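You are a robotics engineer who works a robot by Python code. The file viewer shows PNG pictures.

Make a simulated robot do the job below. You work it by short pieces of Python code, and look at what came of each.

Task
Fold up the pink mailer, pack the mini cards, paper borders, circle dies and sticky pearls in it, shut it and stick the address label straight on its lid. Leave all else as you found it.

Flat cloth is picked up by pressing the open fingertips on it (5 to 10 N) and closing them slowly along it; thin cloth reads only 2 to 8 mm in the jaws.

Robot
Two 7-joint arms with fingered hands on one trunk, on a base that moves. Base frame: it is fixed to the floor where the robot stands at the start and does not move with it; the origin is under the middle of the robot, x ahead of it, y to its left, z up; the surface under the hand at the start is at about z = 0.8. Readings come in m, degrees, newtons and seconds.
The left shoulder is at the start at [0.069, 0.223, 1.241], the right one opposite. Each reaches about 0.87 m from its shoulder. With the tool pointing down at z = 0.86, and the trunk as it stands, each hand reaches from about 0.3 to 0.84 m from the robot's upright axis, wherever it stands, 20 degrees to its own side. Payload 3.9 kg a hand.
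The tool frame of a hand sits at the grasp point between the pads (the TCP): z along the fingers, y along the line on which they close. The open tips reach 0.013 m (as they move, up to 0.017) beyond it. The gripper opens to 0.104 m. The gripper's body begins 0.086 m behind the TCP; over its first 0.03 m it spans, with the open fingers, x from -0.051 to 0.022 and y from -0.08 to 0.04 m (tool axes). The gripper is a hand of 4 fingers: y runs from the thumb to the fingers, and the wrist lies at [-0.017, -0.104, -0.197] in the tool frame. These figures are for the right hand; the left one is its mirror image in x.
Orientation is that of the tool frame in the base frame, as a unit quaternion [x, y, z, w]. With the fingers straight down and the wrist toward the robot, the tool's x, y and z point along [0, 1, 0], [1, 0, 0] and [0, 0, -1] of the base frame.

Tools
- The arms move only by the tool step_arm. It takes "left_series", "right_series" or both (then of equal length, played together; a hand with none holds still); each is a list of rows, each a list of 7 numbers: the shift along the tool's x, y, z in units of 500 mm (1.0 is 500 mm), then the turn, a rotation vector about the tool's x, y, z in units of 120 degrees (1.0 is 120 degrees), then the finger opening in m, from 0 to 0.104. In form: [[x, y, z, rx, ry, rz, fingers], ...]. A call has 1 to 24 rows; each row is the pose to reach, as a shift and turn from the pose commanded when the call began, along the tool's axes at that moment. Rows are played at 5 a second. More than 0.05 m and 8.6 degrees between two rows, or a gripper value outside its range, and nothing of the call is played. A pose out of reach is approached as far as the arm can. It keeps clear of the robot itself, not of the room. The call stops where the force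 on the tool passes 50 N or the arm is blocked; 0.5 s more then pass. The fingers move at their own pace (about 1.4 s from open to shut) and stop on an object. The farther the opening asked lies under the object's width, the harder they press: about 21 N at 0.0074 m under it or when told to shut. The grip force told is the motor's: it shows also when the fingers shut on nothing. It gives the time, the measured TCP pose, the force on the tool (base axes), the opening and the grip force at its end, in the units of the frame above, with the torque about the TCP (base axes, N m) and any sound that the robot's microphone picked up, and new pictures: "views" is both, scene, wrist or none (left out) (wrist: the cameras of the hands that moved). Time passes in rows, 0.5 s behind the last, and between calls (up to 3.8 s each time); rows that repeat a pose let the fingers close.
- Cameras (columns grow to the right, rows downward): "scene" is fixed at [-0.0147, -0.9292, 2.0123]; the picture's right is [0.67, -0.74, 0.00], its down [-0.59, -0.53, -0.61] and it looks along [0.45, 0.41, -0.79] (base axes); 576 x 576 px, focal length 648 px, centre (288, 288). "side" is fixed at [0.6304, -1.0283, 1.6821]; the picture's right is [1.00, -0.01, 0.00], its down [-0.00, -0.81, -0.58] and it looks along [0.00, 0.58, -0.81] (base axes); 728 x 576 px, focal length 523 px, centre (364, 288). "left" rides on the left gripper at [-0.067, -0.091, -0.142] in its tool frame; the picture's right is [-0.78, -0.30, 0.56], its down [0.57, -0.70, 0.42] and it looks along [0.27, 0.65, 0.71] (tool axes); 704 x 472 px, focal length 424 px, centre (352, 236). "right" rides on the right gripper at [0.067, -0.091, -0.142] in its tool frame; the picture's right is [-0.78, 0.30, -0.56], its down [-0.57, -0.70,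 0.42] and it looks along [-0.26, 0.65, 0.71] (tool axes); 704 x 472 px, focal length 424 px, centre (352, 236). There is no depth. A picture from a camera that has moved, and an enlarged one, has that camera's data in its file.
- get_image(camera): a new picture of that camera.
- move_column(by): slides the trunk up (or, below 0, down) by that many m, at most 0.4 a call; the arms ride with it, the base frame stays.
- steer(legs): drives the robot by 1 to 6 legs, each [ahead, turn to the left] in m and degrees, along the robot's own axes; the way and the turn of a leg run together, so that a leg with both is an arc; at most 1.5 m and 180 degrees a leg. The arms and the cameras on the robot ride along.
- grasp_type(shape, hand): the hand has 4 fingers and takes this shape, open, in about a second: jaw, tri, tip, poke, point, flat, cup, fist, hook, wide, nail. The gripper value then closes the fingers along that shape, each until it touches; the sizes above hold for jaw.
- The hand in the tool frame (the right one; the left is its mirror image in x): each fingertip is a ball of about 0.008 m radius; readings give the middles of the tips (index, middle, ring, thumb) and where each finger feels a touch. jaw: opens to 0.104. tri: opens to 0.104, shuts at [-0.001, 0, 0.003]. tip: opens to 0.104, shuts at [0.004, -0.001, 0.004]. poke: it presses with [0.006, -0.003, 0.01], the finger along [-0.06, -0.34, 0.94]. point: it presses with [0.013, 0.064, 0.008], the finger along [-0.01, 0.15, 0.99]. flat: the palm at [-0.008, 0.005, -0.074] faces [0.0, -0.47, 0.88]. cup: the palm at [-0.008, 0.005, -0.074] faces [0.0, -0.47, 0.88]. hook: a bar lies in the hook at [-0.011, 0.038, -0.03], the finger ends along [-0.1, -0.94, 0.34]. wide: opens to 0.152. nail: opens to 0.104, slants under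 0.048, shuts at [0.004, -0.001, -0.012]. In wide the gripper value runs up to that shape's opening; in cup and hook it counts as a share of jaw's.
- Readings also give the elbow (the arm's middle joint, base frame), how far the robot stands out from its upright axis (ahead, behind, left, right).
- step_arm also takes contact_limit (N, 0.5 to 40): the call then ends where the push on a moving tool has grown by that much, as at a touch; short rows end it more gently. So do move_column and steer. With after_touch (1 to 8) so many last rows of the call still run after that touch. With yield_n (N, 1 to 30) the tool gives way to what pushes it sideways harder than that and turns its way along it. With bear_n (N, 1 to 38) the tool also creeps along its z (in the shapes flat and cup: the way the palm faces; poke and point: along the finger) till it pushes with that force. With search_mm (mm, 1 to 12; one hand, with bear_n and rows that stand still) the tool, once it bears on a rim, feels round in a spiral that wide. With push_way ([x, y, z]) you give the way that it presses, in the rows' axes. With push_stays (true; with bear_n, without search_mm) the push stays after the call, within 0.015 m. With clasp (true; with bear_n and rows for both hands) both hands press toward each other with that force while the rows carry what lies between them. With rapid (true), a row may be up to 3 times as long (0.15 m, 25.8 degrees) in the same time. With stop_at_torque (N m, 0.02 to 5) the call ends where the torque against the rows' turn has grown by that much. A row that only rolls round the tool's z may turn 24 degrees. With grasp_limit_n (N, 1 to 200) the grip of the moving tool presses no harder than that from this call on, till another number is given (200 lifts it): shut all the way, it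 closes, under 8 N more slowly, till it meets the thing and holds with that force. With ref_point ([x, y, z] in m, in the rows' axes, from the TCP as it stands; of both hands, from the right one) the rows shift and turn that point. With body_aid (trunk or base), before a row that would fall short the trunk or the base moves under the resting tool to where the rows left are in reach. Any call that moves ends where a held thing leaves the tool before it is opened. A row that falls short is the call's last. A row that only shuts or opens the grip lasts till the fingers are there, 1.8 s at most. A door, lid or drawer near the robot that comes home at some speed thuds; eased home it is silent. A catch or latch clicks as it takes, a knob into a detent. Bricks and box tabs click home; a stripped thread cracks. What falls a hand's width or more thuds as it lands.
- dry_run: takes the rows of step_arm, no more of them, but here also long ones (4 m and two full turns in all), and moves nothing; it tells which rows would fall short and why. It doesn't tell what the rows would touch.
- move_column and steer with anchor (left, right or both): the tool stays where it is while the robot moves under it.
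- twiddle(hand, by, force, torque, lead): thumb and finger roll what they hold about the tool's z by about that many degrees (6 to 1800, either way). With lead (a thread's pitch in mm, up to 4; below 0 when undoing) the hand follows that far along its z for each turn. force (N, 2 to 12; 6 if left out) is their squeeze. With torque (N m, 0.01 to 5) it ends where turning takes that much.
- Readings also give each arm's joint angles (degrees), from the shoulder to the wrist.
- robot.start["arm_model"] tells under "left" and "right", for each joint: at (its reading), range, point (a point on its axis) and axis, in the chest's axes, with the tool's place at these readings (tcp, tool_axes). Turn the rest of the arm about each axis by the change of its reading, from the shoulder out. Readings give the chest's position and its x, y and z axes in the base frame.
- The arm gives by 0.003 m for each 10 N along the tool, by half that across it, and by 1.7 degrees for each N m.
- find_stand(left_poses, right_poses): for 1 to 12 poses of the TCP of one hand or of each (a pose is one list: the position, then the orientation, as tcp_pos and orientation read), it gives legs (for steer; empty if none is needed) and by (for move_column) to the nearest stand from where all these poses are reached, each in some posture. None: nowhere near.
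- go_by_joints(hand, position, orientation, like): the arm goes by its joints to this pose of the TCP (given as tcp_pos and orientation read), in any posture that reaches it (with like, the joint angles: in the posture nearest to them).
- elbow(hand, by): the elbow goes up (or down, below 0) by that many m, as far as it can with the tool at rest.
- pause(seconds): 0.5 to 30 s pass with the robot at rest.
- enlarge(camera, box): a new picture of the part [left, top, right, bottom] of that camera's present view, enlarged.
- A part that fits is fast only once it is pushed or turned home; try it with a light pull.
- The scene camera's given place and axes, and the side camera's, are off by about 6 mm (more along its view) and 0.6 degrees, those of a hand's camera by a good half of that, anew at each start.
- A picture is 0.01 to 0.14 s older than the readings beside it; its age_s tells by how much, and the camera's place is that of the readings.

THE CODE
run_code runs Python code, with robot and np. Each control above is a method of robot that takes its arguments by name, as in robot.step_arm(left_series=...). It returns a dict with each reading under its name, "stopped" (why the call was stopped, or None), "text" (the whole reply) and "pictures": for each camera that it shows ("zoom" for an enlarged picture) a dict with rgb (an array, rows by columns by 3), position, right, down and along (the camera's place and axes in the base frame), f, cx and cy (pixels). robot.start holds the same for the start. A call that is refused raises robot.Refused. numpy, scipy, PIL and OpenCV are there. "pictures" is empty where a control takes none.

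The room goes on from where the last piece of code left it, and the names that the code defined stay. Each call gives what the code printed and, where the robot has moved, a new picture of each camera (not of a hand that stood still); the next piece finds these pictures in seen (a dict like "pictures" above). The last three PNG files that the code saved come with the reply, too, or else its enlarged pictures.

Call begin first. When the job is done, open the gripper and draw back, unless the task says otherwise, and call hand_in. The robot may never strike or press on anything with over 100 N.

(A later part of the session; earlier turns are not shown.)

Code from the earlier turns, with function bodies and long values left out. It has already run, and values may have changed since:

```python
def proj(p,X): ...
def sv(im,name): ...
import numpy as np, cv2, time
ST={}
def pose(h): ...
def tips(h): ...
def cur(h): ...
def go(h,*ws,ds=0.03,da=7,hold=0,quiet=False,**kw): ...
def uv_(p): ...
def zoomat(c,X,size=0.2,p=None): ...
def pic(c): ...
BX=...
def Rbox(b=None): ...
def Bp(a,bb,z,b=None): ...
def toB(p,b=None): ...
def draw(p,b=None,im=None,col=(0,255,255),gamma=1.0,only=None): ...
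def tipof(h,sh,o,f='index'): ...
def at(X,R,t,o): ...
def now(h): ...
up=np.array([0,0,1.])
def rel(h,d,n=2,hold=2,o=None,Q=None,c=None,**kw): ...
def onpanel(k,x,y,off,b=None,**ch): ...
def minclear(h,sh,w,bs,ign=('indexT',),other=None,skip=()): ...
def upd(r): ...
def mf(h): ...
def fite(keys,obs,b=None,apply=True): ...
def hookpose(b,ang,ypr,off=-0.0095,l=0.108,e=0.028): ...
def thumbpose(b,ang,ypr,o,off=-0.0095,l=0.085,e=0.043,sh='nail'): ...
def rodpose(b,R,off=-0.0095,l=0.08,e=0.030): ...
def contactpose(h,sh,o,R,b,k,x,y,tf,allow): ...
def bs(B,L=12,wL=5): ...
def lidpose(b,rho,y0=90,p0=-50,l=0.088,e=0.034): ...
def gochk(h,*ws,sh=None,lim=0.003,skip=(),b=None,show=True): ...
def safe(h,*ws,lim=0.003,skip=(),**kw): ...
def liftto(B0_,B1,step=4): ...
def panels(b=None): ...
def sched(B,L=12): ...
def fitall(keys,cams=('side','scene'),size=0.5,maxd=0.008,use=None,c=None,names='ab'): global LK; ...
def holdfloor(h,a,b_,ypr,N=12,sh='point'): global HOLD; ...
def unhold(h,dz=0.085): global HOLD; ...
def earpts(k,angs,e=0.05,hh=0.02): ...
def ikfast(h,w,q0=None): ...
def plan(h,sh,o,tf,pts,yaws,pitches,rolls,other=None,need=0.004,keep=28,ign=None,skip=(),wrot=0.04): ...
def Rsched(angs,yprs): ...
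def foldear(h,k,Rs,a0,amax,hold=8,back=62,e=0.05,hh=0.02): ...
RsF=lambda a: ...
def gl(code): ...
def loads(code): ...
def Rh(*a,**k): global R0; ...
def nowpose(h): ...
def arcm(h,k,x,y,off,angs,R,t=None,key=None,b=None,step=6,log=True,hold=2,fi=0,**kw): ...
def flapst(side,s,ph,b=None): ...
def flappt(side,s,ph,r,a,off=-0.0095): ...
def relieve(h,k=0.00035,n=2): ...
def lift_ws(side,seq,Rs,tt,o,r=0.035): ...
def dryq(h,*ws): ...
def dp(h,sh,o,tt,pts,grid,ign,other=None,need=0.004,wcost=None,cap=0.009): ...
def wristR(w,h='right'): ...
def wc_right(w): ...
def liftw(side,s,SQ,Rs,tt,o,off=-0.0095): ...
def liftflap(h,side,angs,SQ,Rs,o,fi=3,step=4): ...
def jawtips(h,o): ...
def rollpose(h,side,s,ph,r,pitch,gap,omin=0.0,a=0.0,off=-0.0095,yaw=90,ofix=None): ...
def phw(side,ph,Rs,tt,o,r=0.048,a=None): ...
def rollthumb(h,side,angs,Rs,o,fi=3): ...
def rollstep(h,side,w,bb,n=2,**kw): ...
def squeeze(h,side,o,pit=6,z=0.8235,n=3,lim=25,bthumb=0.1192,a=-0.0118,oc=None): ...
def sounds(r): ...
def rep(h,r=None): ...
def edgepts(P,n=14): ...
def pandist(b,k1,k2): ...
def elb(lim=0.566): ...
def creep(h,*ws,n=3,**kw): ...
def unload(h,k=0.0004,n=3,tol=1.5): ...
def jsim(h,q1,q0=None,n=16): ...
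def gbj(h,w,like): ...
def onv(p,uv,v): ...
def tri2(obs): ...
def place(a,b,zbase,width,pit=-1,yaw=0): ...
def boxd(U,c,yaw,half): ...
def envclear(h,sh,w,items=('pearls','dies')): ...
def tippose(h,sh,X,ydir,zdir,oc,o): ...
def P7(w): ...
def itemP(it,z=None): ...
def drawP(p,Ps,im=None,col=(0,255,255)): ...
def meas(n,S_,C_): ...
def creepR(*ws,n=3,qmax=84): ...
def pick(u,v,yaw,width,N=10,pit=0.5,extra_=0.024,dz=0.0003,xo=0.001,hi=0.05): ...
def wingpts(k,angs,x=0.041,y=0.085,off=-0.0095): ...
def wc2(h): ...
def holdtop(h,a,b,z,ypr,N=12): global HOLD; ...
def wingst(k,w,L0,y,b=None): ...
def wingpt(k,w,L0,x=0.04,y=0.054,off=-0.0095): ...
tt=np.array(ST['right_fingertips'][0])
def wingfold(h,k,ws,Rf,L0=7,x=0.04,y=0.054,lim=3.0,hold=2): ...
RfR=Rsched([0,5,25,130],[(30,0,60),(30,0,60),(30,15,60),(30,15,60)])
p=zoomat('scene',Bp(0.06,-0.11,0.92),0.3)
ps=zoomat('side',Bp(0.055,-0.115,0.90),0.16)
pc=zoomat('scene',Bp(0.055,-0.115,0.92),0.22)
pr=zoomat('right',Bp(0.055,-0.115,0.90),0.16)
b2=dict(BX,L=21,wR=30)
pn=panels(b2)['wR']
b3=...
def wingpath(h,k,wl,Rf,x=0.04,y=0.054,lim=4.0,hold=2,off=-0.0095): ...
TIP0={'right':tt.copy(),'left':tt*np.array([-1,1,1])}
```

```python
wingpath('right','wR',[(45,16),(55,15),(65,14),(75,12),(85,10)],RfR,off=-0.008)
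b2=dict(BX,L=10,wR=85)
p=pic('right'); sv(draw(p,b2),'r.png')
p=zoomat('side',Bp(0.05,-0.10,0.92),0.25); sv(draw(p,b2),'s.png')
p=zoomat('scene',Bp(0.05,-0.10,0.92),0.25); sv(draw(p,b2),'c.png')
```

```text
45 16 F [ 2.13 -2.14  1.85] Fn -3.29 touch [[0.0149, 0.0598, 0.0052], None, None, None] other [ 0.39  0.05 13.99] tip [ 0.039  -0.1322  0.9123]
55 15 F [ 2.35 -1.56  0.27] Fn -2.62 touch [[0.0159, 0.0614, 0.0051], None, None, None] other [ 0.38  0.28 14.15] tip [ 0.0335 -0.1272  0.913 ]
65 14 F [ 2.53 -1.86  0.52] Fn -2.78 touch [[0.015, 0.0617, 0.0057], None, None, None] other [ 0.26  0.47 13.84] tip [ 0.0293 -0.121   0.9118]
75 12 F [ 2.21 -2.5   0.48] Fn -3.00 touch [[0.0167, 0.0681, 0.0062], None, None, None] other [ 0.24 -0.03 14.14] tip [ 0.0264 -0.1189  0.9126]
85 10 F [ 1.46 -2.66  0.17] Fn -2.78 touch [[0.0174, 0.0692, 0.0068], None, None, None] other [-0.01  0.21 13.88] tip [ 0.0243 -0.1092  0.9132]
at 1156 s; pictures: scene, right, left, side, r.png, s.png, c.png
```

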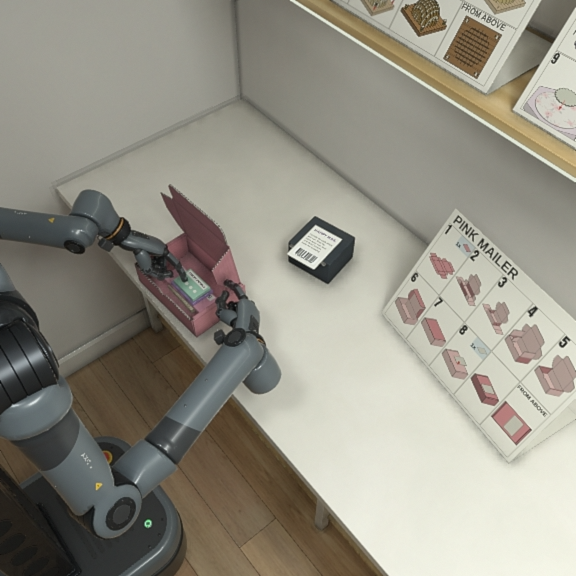

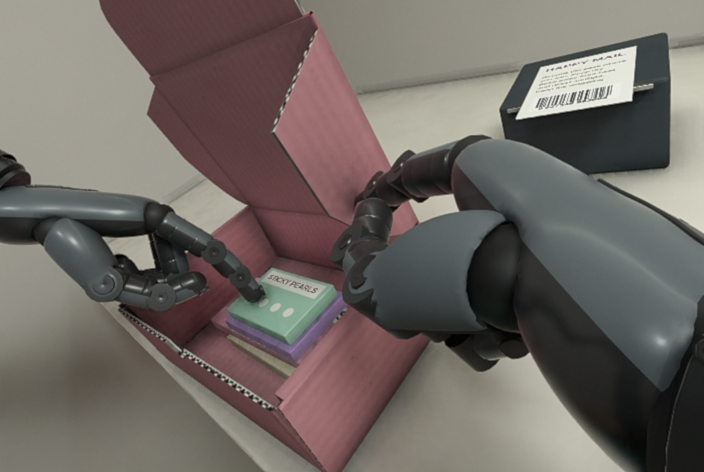

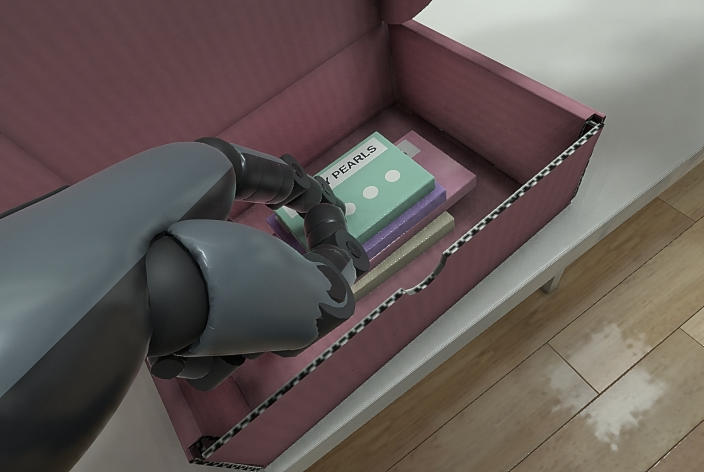

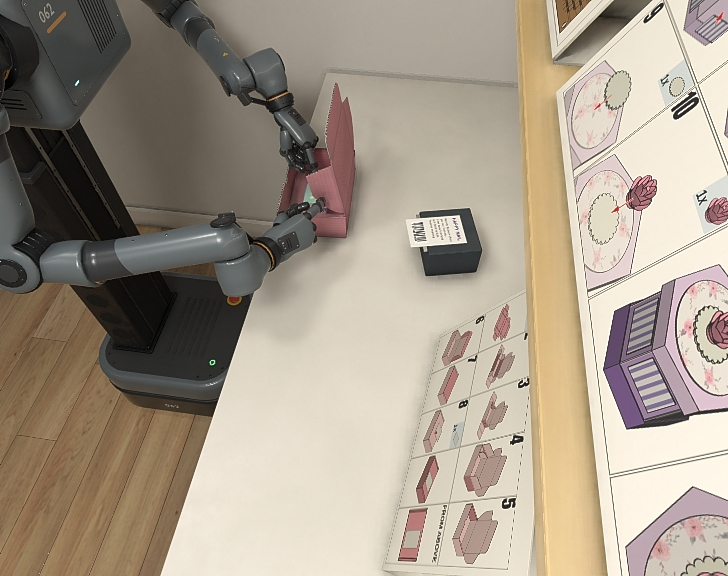

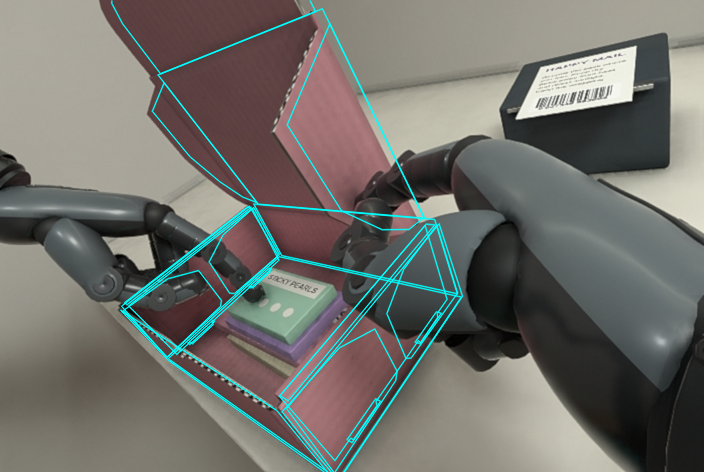

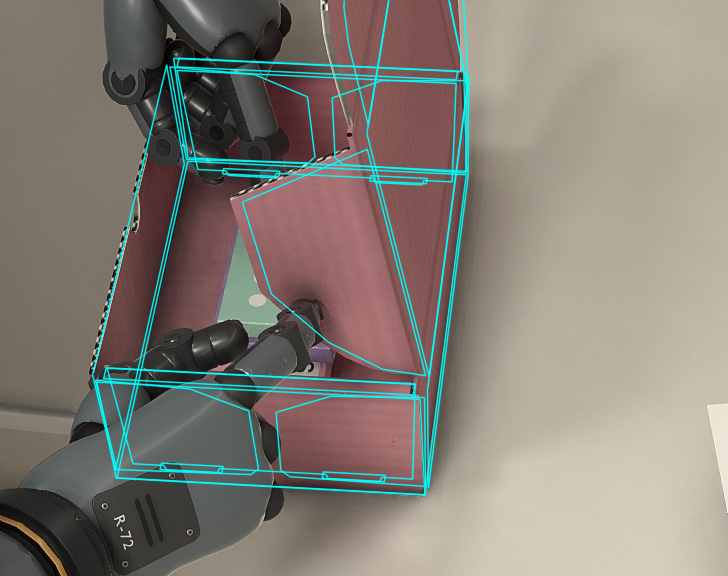

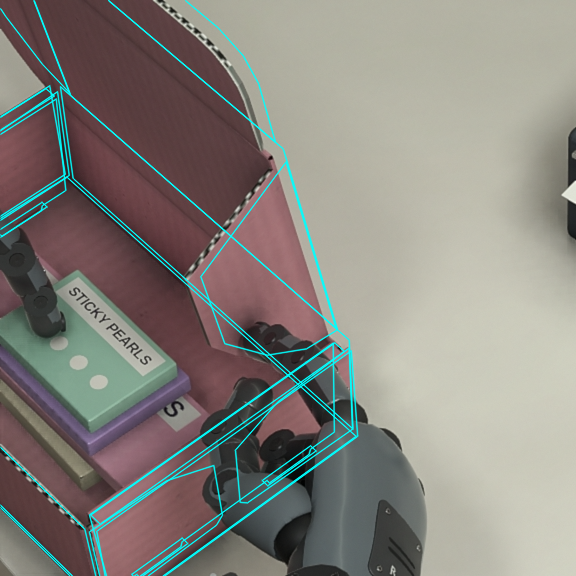

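```python
ok=wingpath('right','wR',[(95,11),(105,9),(113,8),(120,7)],RfR,off=-0.008)
if ok:
    r=upd(robot.pause(seconds=6)); print(mf('right'))
    b2=dict(BX,L=7,wR=120)
    pc=zoomat('scene',Bp(0.05,-0.10,0.92),0.25); sv(draw(pc,b2),'c0.png')
    wingpath('right','wR',[(112,8),(104,9),(96,10),(88,10),(78,10)],RfR,off=-0.008)
    b2=dict(BX,L=10,wR=95)
    ps=zoomat('side',Bp(0.05,-0.10,0.92),0.25); sv(draw(ps,b2),'s.png')
    pc=zoomat('scene',Bp(0.05,-0.10,0.92),0.25); sv(draw(pc,b2),'c.png')
```

```text
95 11 F [ 0.6  -2.61  0.1 ] Fn -2.55 touch [[0.0183, 0.0682, 0.0057], None, None, None] other [-0.37  0.5  14.27] tip [ 0.0196 -0.1032  0.9138]
105 9 F [-0.68 -2.23  0.43] Fn -2.32 touch [[0.0181, 0.0689, 0.0055], None, None, None] other [-0.59  0.62 13.74] tip [ 0.0231 -0.0937  0.9143]
113 8 F [-0.03 -2.06 -0.02] Fn -1.91 touch [[0.0181, 0.0695, 0.0062], None, None, None] other [ 0.63  0.14 12.66] tip [ 0.0275 -0.0897  0.9149]
120 7 F [ 0.2  -2.22 -0.09] Fn -1.83 touch [[0.018, 0.0687, 0.0061], None, None, None] other [ 0.96 -0.11 13.72] tip [ 0.0292 -0.0847  0.9175]
[-0.61 -1.49  0.32]
112 8 F [-0.15 -0.68  0.23] Fn -0.68 touch [[0.0173, 0.0686, 0.0056], None, None, None] other [ 0.16  0.74 13.87] tip [ 0.0265 -0.0908  0.9166]
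104 9 F [ 0.07 -0.35  0.32] Fn -0.31 touch [[0.0184, 0.0695, 0.0066], None, None, None] other [-0.05  0.05 13.78] tip [ 0.0251 -0.0959  0.9122]
96 10 F [-0.14 -0.32  0.36] Fn -0.33 touch None other [ 0.44 -0.01 13.78] tip [ 0.0241 -0.1028  0.9154]
88 10 F [-0.31  0.24 -0.04] Fn 0.25 touch None other [-0.44  0.07 13.88] tip [ 0.0256 -0.1091  0.9133]
78 10 F [-0.42  0.18  0.22] Fn 0.25 touch None other [ 0.16 -0.6  13.41] tip [ 0.027  -0.1142  0.9148]
at 1170 s; pictures: scene, right, left, side, c0.png, s.png, c.png
```

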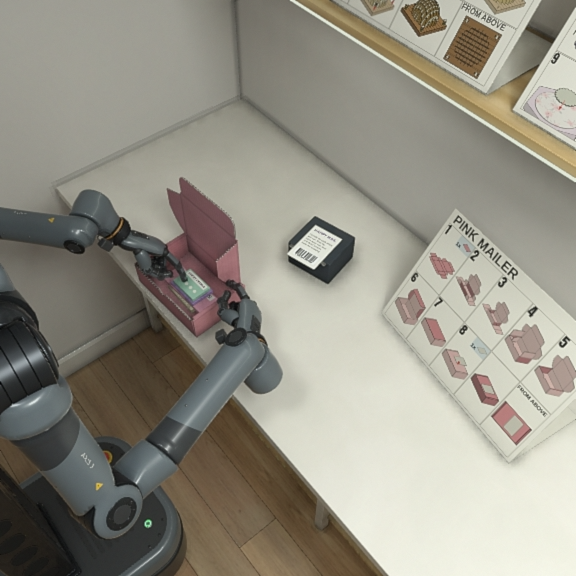

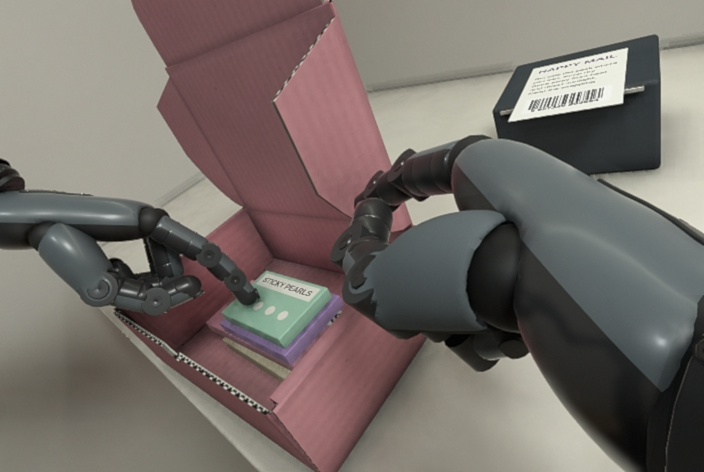

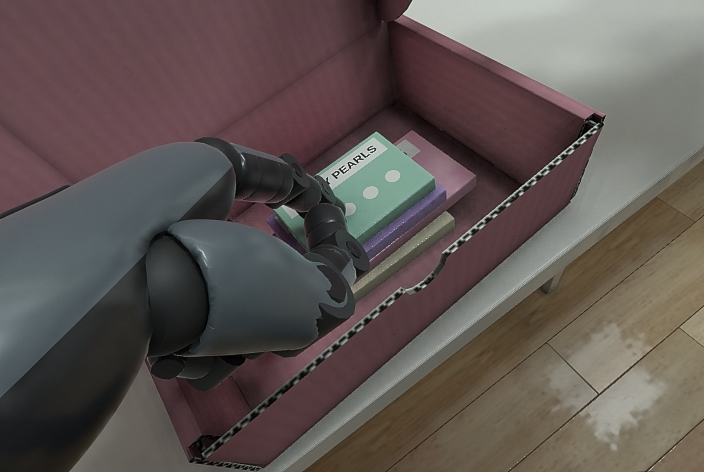

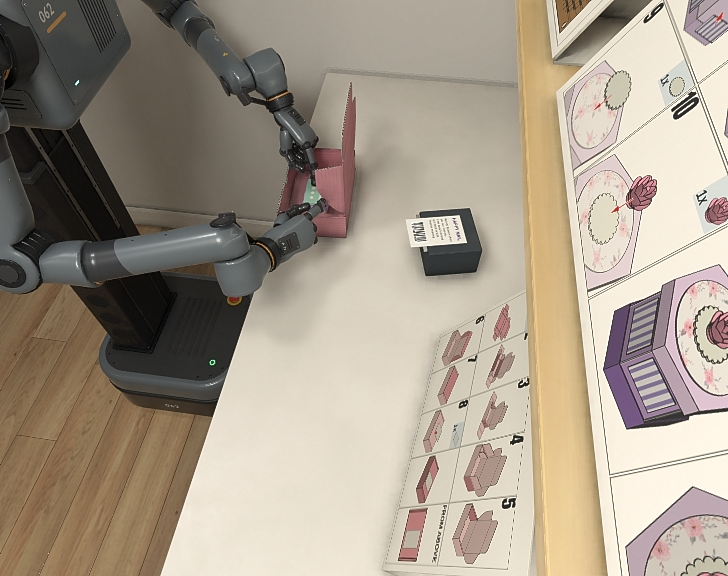

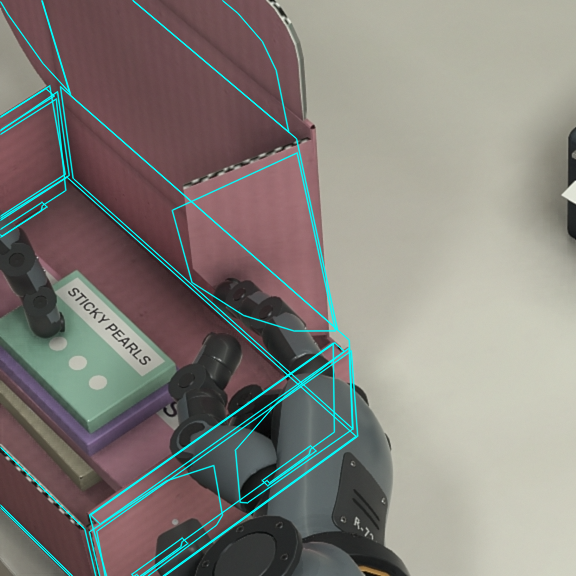

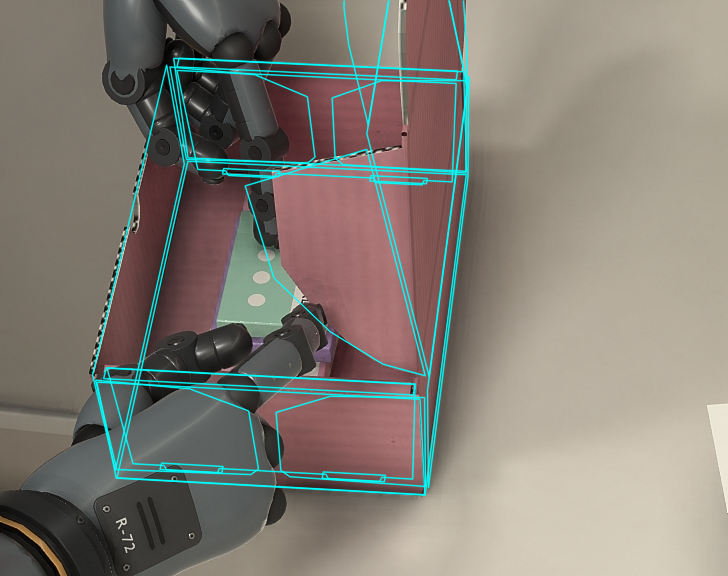

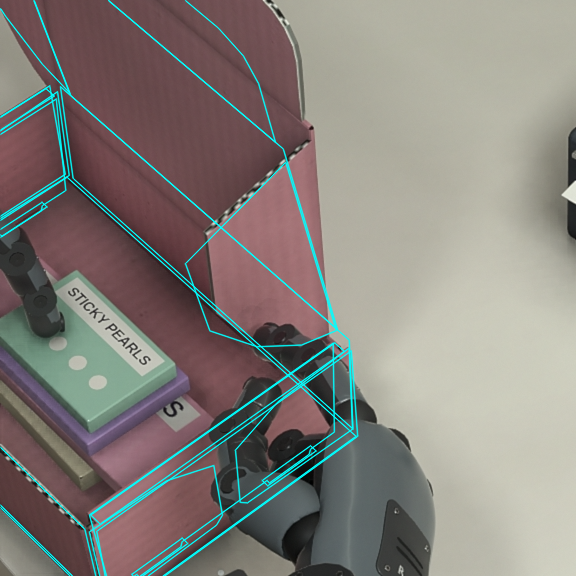

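```python
b3=fite(['L','wR'],[(ps,'wR',4,(273,174)),(ps,'wR',3,(281,266)),(ps,'L',1,(404,133)),(pc,'wR',4,(207,232)),(pc,'wR',3,(213,310)),(pc,'L',1,(312,126))],b=dict(BX,L=3,wR=97),apply=False)
BX['L']=b3['L'];BX['wR']=b3['wR']
p_,R_=pose('right')
a_=Rbox()[:,0]; b_=Rbox()[:,1]
w1=(p_-0.05*b_+0.02*up,R_,0.104)
safe('right',w1,lim=0.002)
p=pic('right'); sv(draw(p),'r.png')
```

```text
{'L': 3.6766, 'wR': 96.4624} res mm [ 0.  -1.1  2.9 -0.5  0.4 -0.  -1.1  1.4  2.1  0.6 -0.3  0.9]
path clearance right 21.4 ('wR', 'indexT')
at 1170 s; pictures: scene, right, left, side, r.png
```

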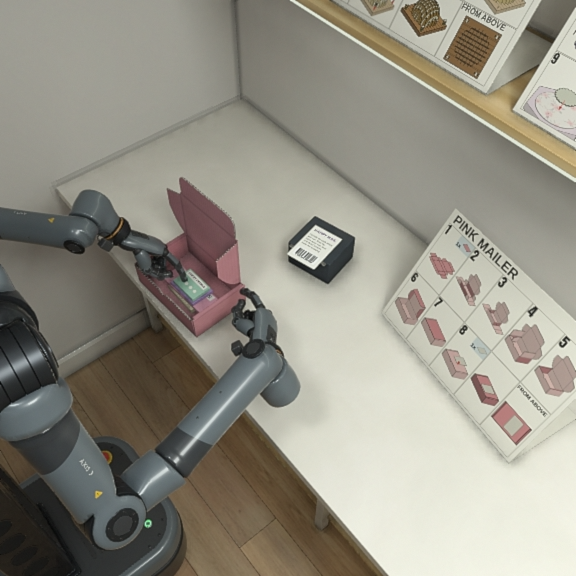

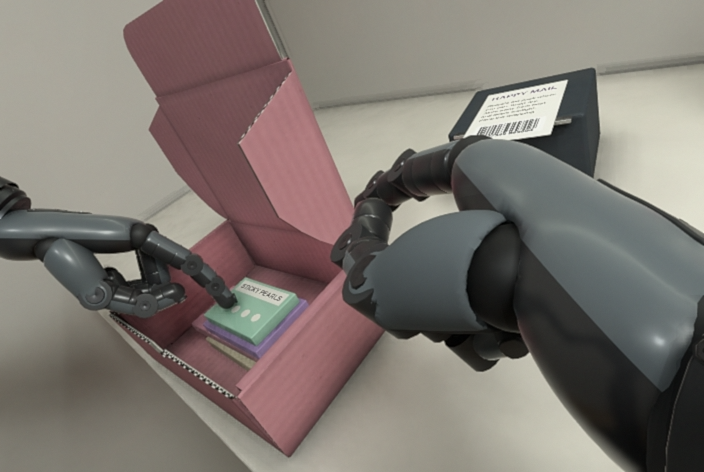

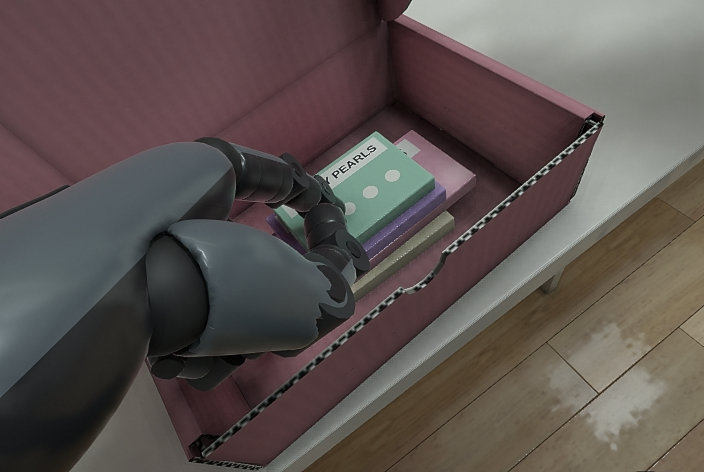

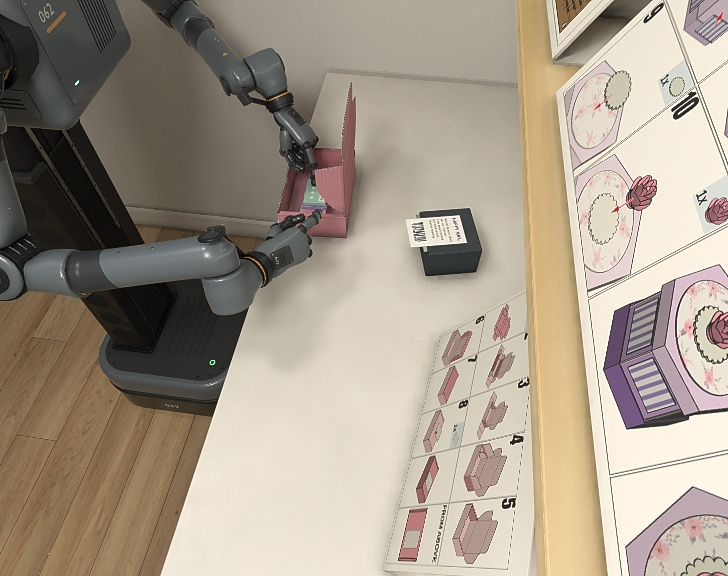

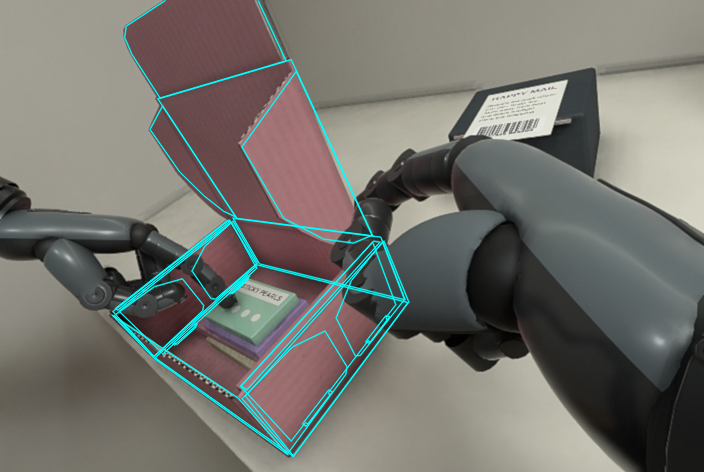

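```python
print('R elbow',uv_(np.array(ST['right_elbow'])),ST['right_joint angles'])
unhold('left')
elb()
tl=np.array(ST['left_fingertips'][0]); print(tl, toB(tips('left')[0]))
TIP0['left']=np.array([-0.0134,0.0642,-0.0007])
grid=[(y,p_,r_) for y in (15,0,-15,-30,-45) for p_ in (-30,-15,0,15,30) for r_ in (-15,-30,-45,-60)]
wl=[(0,4),(25,12),(45,15),(65,14),(90,10),(120,6)]
pts=[]
for w,L in wl:
    bb=dict(BX,L=L,wL=w); pts.append((onpanel('wL',0.04,0.054,-0.0095,b=bb)[0],bb))
wh=at(Bp(-0.011,-0.005,0.851),Rh(15,-10,20),TIP0['right'],0.104)
print('holder clear',minclear('right','point',wh,[BX],('indexT',),[]))
out=dp('left','point',0.104,TIP0['left'],pts,grid,('indexT',),[('right','point',wh)],0.004,wc2('left'))
```

```text
R elbow [ 0.1301 -0.4906  1.0176] [-4.5, 27.4, -5.2, 106.4, 91.3, -62.0, -4.4]
path clearance left 25.6 ('F', 'middle2')
   elbow [0.148 0.294 1.074] 0.508 [  0.  49. -34. 138.  33. -67.  49.]
[-0.0134  0.0636  0.0001] [-0.0192  0.0028  0.9372]
holder clear (0.015336012244847062, 'F', 'middle2')
((0, -30, -60), 6.3, ('wL', 'index2'))
((0, -30, -60), 9.1, ('wL', 'index3'))
((0, -30, -60), 10.4, ('wL', 'index3'))
((0, -30, -60), 11.1, ('wL', 'index3'))
((0, -30, -60), 11.2, ('wL', 'index3'))
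((0, -30, -60), 8.1, ('wL', 'index2'))
at 1172 s; pictures: scene, left, side
```

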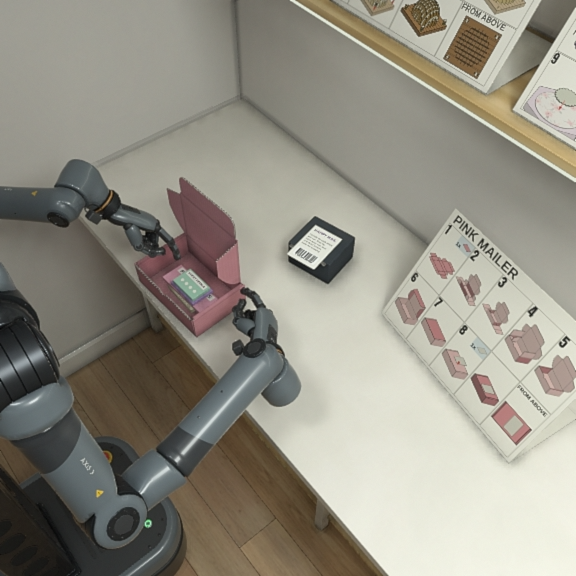

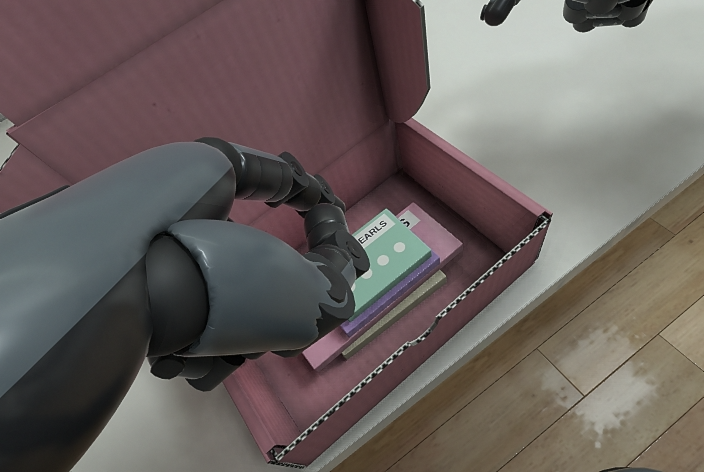

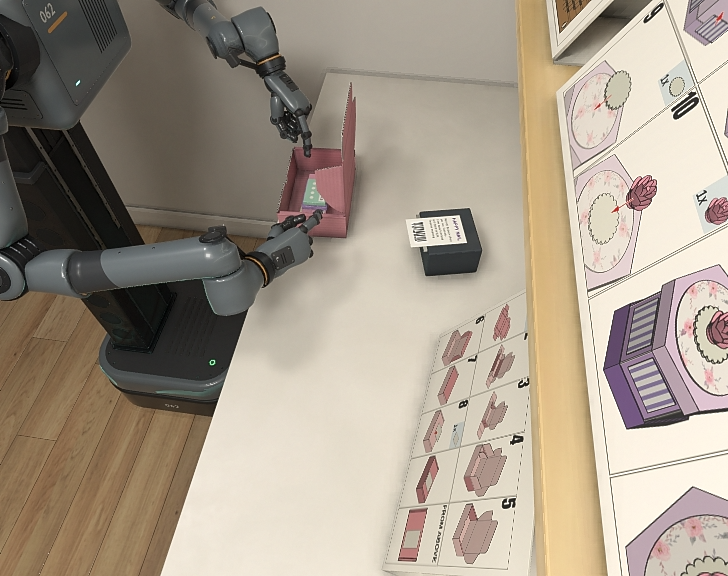

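```python
f=wc2('left')
for ypr in [(0,-30,-60),(-30,0,-60),(-30,15,-60),(-15,-15,-60),(-15,0,-60),(-15,0,-45),(-30,0,-45)]:
    row_=[]
    for X,bb in pts:
        w=at(X,Rh(*ypr),TIP0['left'],0.104)
        wr=w[0]+w[1]@np.array([0.017,-0.104,-0.197])
        c=minclear('left','point',w,[bb],('indexT',),[('right','point',wh)])
        try: cc=f(w)
        except Exception as e: cc=str(e)[:20]
        row_.append((round(c[0]*1000,1),c[2],None if cc is None else (round(cc,1) if not isinstance(cc,str) else cc)))
    w=at(pts[0][0],Rh(*ypr),TIP0['left'],0.104); wr=w[0]+w[1]@np.array([0.017,-0.104,-0.197])
    print(ypr,uv_(wr),row_)
```

```text
(0, -30, -60) [0.5508 0.3061 1.0225] [(6.3, 'index2', 0), (9.1, 'index3', 0), (10.4, 'index3', 0), (11.1, 'index3', 0), (11.2, 'index3', 0), (8.1, 'index2', 0)]
(-30, 0, -60) [0.5447 0.315  0.9936] [(5.5, 'index2', 0), (9.0, 'index3', 0), (10.4, 'index3', 0), (11.1, 'index3', 0), (11.3, 'index3', 0), (8.7, 'index2', 0)]
(-30, 15, -60) [0.485  0.2959 0.9685] [(1.4, 'index2', 0), (7.7, 'index3', 0), (9.4, 'index3', 0), (10.6, 'index3', 0), (11.3, 'index3', 0), (11.0, 'index3', 0)]
(-15, -15, -60) [0.5464 0.3092 1.012 ] [(5.9, 'index2', 0), (9.0, 'index3', 0), (10.4, 'index3', 0), (11.1, 'index3', 0), (11.2, 'index3', 0), (8.3, 'index2', 0)]
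(-15, 0, -60) [0.4848 0.2889 0.9936] [(1.7, 'index2', 0), (7.8, 'index3', 0), (9.4, 'index3', 0), (10.5, 'index3', 0), (11.2, 'index3', 0), (10.9, 'index3', 0)]
(-15, 0, -45) [0.4799 0.2645 1.0391] [(0.6, 'index2', 0), (6.2, 'thumbT', 0), (9.0, 'index3', 0), (10.0, 'index3', 0), (10.6, 'index3', 0), (9.4, 'index2', 0)]
(-30, 0, -45) [0.5337 0.2926 1.0391] [(4.4, 'index2', 0), (8.7, 'index3', 0), (9.9, 'index3', 0), (10.6, 'index3', 0), (10.7, 'index3', 0), (7.3, 'index2', 0)]
at 1172 s; pictures: none, as the robot has not moved
```

```python
R1=Rh(-30,0,-60); tL=TIP0['left']
w0=at(Bp(-0.01,0.12,0.95),Rh(-20,-5,-40),tL,0.104)
w1=at(Bp(0.04,0.20,0.94),R1,tL,0.104)
w2=at(onpanel('wL',0.09,0.07,-0.035)[0],R1,tL,0.104)
w3=at(onpanel('wL',0.04,0.054,-0.028)[0],R1,tL,0.104)
print(dryq('left',w0,w1,w2,w3))
gochk('left',w0,w1,w2,w3,lim=0.003)
creep('left',w0,w1,w2,n=2)
rep('left')
```

```text
(True, 'dry left every row is in reach')
path clearance left 1.9 ('WALL', 'wrist')
Traceback (most recent call last):
  File "code201", line 7, in <module>
    gochk('left',w0,w1,w2,w3,lim=0.003)
    ~~~~~^^^^^^^^^^^^^^^^^^^^^^^^^^^^^^
  File "code62", line 11, in gochk
    if worst[0]<lim: raise Stop('path too close')
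                     ^^^^^^^^^^^^^^^^^^^^^^^^^^^^
Stop: path too close
at 1172 s; pictures: scene, side
```

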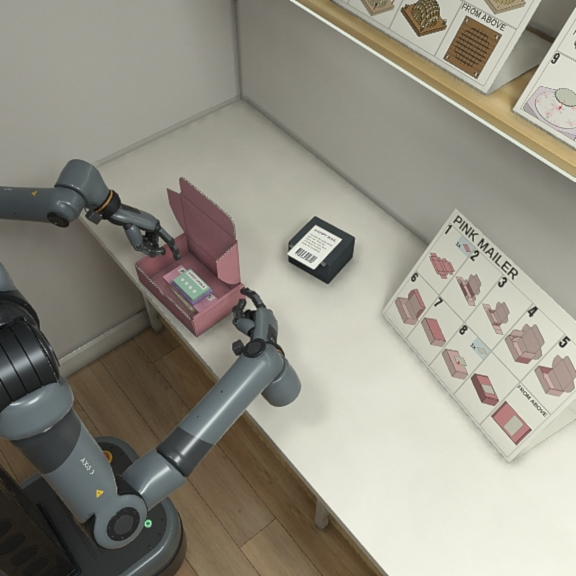

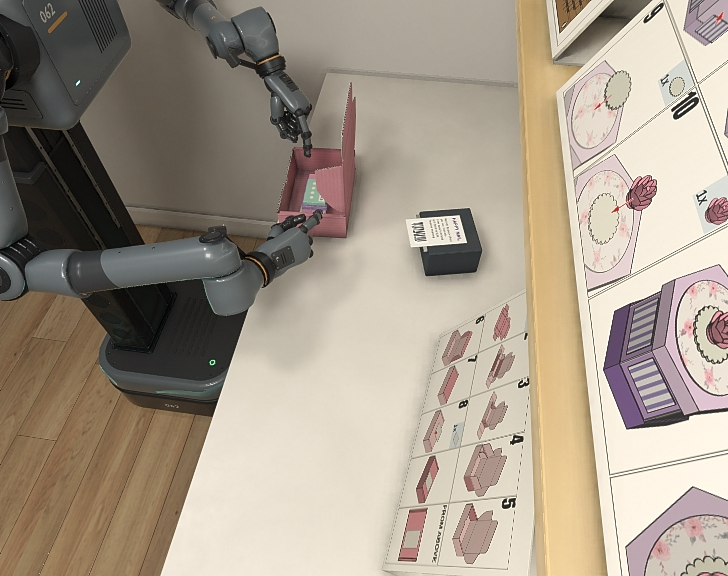

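```python
Ra=Rh(-20,0,-40); R1=Rh(-30,0,-52)
w0=at(Bp(-0.01,0.12,0.95),Rh(-15,-5,-30),tL,0.104)
w1=at(Bp(0.04,0.178,0.93),Ra,tL,0.104)
w2=at(onpanel('wL',0.078,0.06,-0.035)[0],Ra,tL,0.104)
w3=at(onpanel('wL',0.04,0.054,-0.035)[0],R1,tL,0.104)
print(dryq('left',w0,w1,w2,w3))
for w in (w0,w1,w2,w3):
    print(minclear('left','point',w,[BX],(),[]), uv_(w[0]+w[1]@np.array([0.017,-0.104,-0.197])))
gochk('left',w0,w1,w2,w3,lim=0.003)
```

```text
(True, 'dry left every row is in reach')
(0.06925620595619572, 'wL', 'index2') [0.401  0.2097 1.1168]
(0.03301513898333165, 'wL', 'indexT') [0.4493 0.3031 1.0608]
(0.030953537346778373, 'wL', 'indexT') [0.5153 0.3052 1.0595]
(0.01280810079817726, 'wL', 'thumbT') [0.5643 0.3068 1.0196]
path clearance left 12.8 ('wL', 'thumbT')
at 1172 s; pictures: scene, side
```

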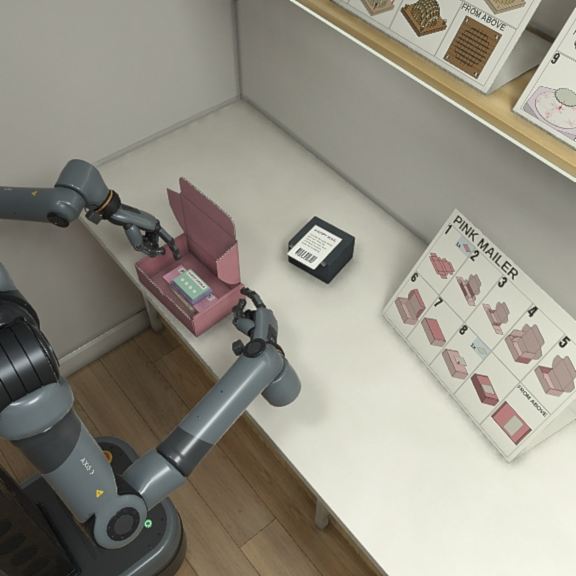

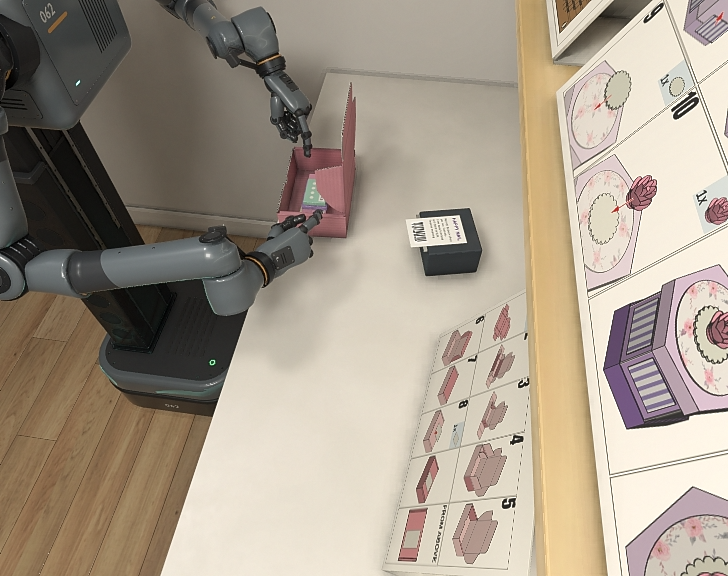

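```python
creep('left',w0,w1,w2,w3,n=2)
rep('left')
p=pic('left'); sv(draw(p),'l.png')
```

```text
elbow [0.103 0.326 1.107] 0.539 [-10.  57. -20. 138.  48. -57.  40.]
   elbow [0.072 0.34  1.142] 0.556 [-20.  62.  -6. 135.  67. -50.  28.]
   elbow [0.08  0.338 1.136] 0.553 [-17.  61.  -3. 125.  82. -49.  14.]
   elbow [0.101 0.33  1.116] 0.542 [-12.  57.  -2. 112.  96. -53.   0.]
   elbow [0.132 0.327 1.113] 0.537 [ -4.  56.  -5. 107.  94. -54.   0.]
   elbow [0.168 0.319 1.102] 0.528 [  3.  54.  -9. 100.  94. -56.  -0.]
   elbow [0.191 0.308 1.096] 0.513 [  8.  50. -10.  92. 100. -62.  -7.]
   elbow [0.219 0.286 1.084] 0.496 [ 14.  46. -11.  82. 106. -70. -13.]
F [ 0.2 -0.2  0.9] T [0.01, 0.01, -0.01] mid [0.0761 0.2242 0.935 ] th [0.0869 0.1699 0.9407] op 0.0959 gf 0.0 other [0.08 0.21 0.4 ]
at 1180 s; pictures: scene, left, side, l.png
```

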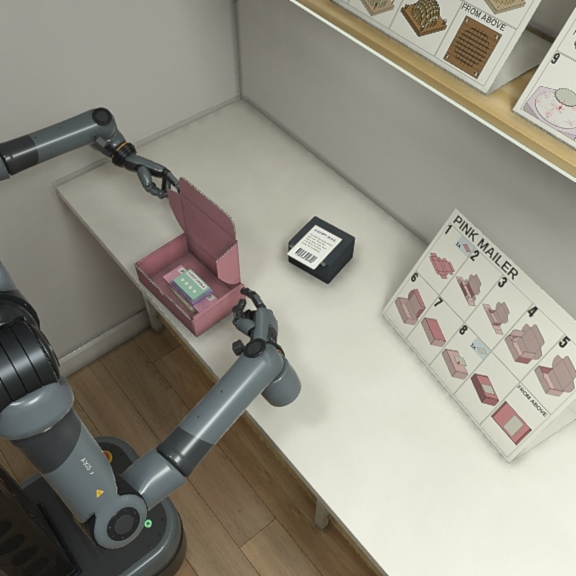

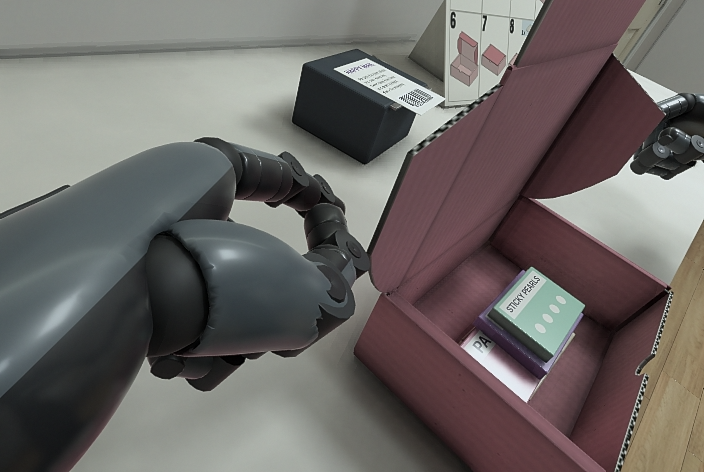

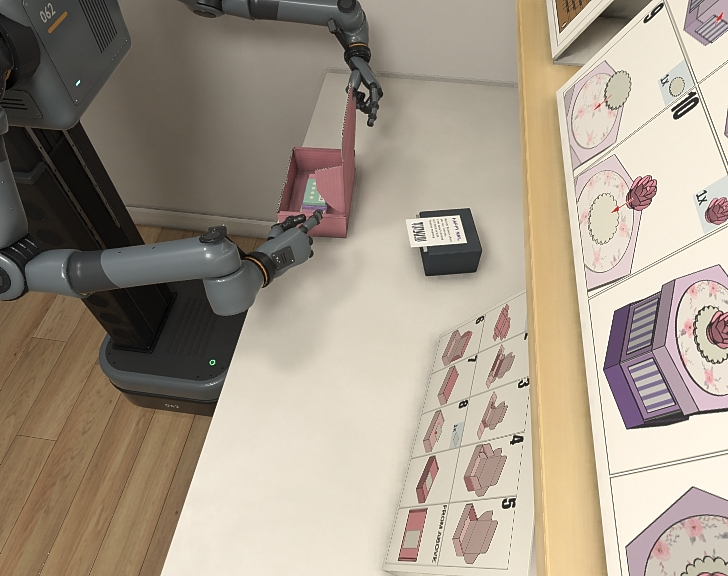

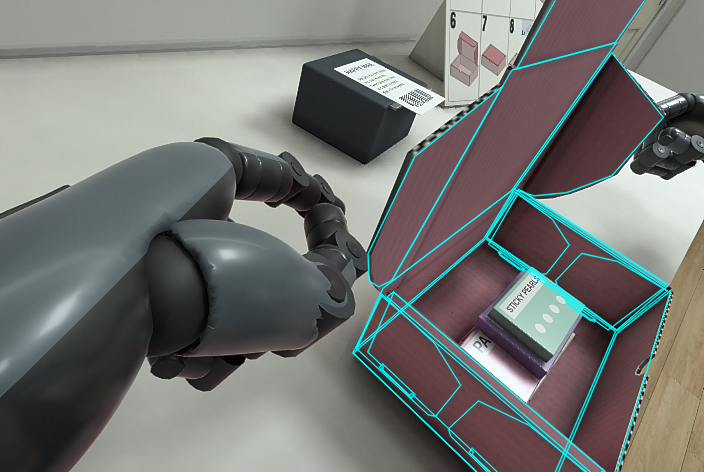

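```python
tR=TIP0['right']
Rr=Rh(15,-10,20)
wa=at(Bp(-0.025,-0.15,0.95),Rh(22,0,40),tR,0.104)
wb=at(Bp(-0.022,-0.06,0.95),Rr,tR,0.104)
wc_=at(Bp(-0.011,-0.005,0.925),Rr,tR,0.104)
print(dryq('right',wa,wb,wc_,wh))
gochk('right',wa,wb,wc_,wh,lim=0.003,skip=()) if False else None
safe('right',wa,wb,wc_,lim=0.005)
print(ST['right_joint angles'])
holdtop('right',-0.011,-0.005,0.843,(15,-10,20),12)
rep('right')
```

```text
(True, 'dry right every row is in reach')
path clearance right 17.6 ('wR', 'ring1')
[12.7, 25.8, -45.6, 124.5, 24.4, -78.4, 46.3]
path clearance right 15.0 ('wR', 'ring1')
   | right_touch: [[0.009, 0.0702, 0.0057], -, -, -] | stopped in row 7 (right hand): the force on the tool changed by as much as was asked; the commanded pose now lies on the row's line, as far along as the tool got
right p [ 0.4574 -0.1757  0.8579] F [-0.2, 0.7, 1.0] T [0.05, -0.04, 0.01] op 0.0958 gf 0.1 elb [0.1281, -0.4837, 1.0106]
   | left_mean force: [0.0, 0.02, 0.04] | right_mean force: [-2.04, -1.0, 8.55] | right_touch: [[0.0089, 0.0729, 0.0035], -, -, -]
right p [ 0.458  -0.1737  0.8548] F [-0.6, 0.1, 9.2] T [0.25, -0.62, 0.07] op 0.0002 gf 0.0 elb [0.1225, -0.4842, 1.0123]
relieved [0.16 0.4  8.88]
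holder tip [-0.0056 -0.0024  0.8519]
F [0.1 0.4 8.9] T [0.23, -0.59, -0.03] mid [-0.0539 -0.0623  0.9033] th [-0.0338 -0.0156  0.8817] op 0.0002 gf 0.1 other [ 0.12 -0.1   0.02]
at 1189 s; pictures: scene, right, side
```

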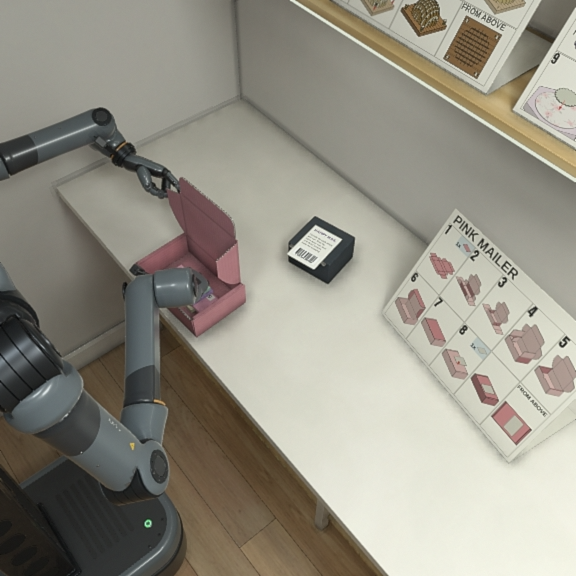

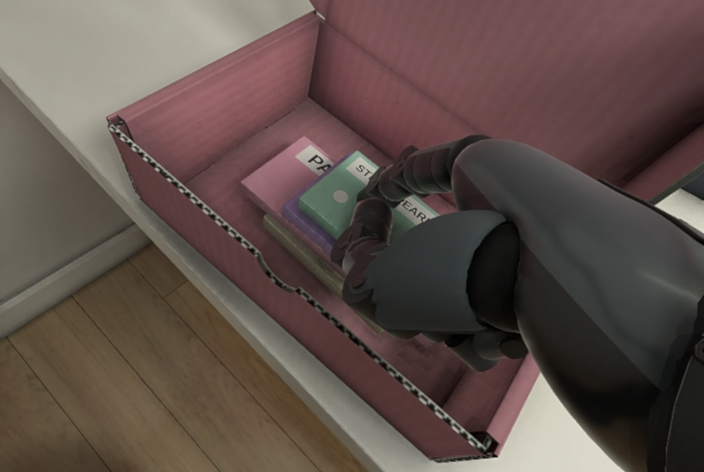

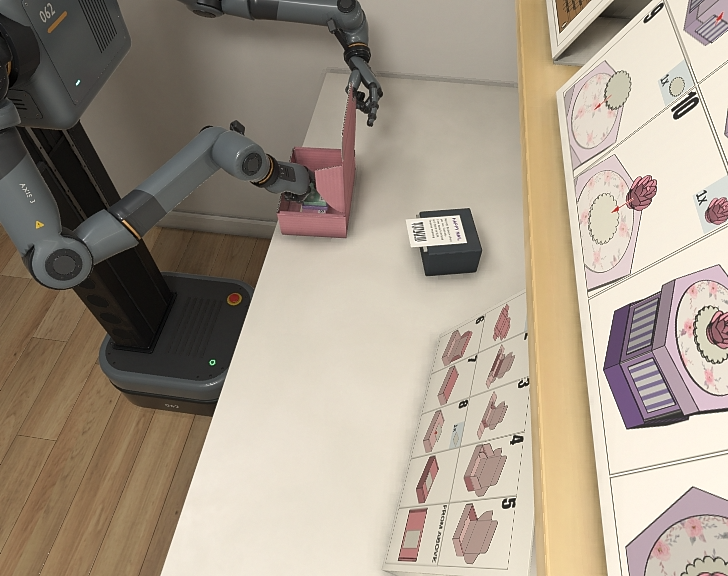

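```python
rel('right',np.array([0,0,-0.0014]),n=2,hold=4)
print(mf('right'))
for L in (4,10,15,18):
    print(L,minclear('right','point',cur('right'),[dict(BX,L=L)],('indexT',),[]))
RfL=Rsched([0,5,25,130],[(-30,0,-55),(-30,0,-55),(-30,10,-58),(-30,12,-58)])
for w,L in [(0,4),(10,7),(20,9),(30,11),(45,12),(65,11),(90,7),(120,2)]:
    bb=dict(BX,L=L,wL=w); ww=at(onpanel('wL',0.04,0.054,-0.0095,b=bb)[0],RfL(w),tL,0.104)
    print(w,minclear('left','point',ww,[bb],('indexT',),[now('right')]),uv_(ww[0]+ww[1]@np.array([0.017,-0.104,-0.197])))
```

```text
[ 2.6   1.06 10.42]
4 (0.01793920168559044, 'wR', 'palm')
10 (0.011479204174059109, 'wR', 'ring1')
15 (0.006921006668962311, 'wR', 'palm')
18 (0.003981025953095902, 'wR', 'palm')
0 (0.005149652100791111, 'wL', 'index2') [0.5416 0.3087 1.0095]
10 (0.007210600529585866, 'wL', 'index2') [0.5217 0.3084 1.0027]
20 (0.007829019976082317, 'wL', 'index3') [0.4935 0.3045 0.9884]
30 (0.0085069622194347, 'wL', 'index3') [0.475  0.3001 0.9799]
45 (0.00961371933118462, 'wL', 'index3') [0.4635 0.2948 0.9772]
65 (0.010674364580348861, 'wL', 'index3') [0.4527 0.2844 0.9752]
90 (0.011280302429917217, 'wL', 'index3') [0.4471 0.2675 0.9762]
120 (0.010926893926072904, 'wL', 'index3') [0.4509 0.2456 0.9788]
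at 1190 s; pictures: scene, side
```

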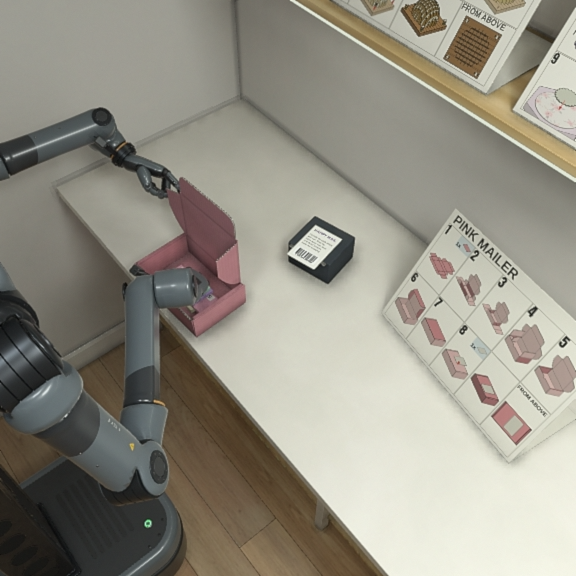

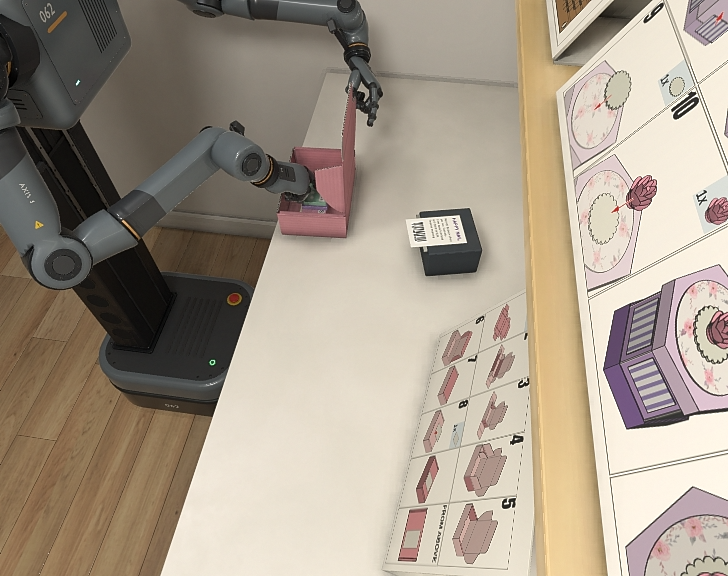

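```python
rel('right',np.array([0,0,-0.001]),n=2,hold=3)
relieve('right')
ok=wingpath('left','wL',[(0,4),(10,7),(20,9),(30,11),(42,12),(54,12),(65,11)],RfL,off=-0.0085)
elb()
b2=dict(BX,L=11,wL=65)
p=pic('left'); sv(draw(p,b2),'l.png')
p=zoomat('side',Bp(0.05,0.10,0.92),0.25); sv(draw(p,b2),'s.png')
p=zoomat('scene',Bp(0.05,0.10,0.92),0.25); sv(draw(p,b2),'c.png')
```

```text
relieved [ 1.51 -0.05 11.27]
0 4 F [ 0.09 -0.12 -0.06] Fn -0.09 touch None other [ 0.1  -0.26 11.96] tip [0.0813 0.1364 0.9232]
10 7 F [0.78 0.54 0.18] Fn -0.88 touch [[-0.0157, 0.0579, 0.0028], None, None, None] other [-0.84 -0.41 11.71] tip [0.07   0.1379 0.9228]
20 9 F [1.39 0.6  0.59] Fn -1.57 touch [[-0.0149, 0.0583, 0.0024], None, None, None] other [-2.09 -1.53 12.16] tip [0.0608 0.1359 0.919 ]
30 11 F [2.76 0.04 0.26] Fn -2.41 touch [[-0.0136, 0.0573, 0.0035], None, None, None] other [-1.53 -0.28 11.68] tip [0.0554 0.1385 0.917 ]
42 12 F [2.89 1.21 0.08] Fn -2.94 touch [[-0.0151, 0.0602, 0.0042], None, None, None] other [-1.09 -0.62 12.04] tip [0.0418 0.1333 0.9152]
54 12 F [ 1.87  1.43 -0.2 ] Fn -2.22 touch [[-0.015, 0.0596, 0.005], None, None, None] other [-0.85 -0.86 12.16] tip [0.0363 0.1289 0.9135]
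65 11 F [ 2.07  1.97 -0.63] Fn -2.61 touch [[-0.0176, 0.065, 0.0061], None, None, None] other [-1.43 -0.88 12.12] tip [0.0312 0.1223 0.9165]
   elbow [0.112 0.286 1.066] 0.492 [ -8.  43.  -3. 102. 108. -58. -13.]
at 1202 s; pictures: scene, right, left, side, l.png, s.png, c.png
```

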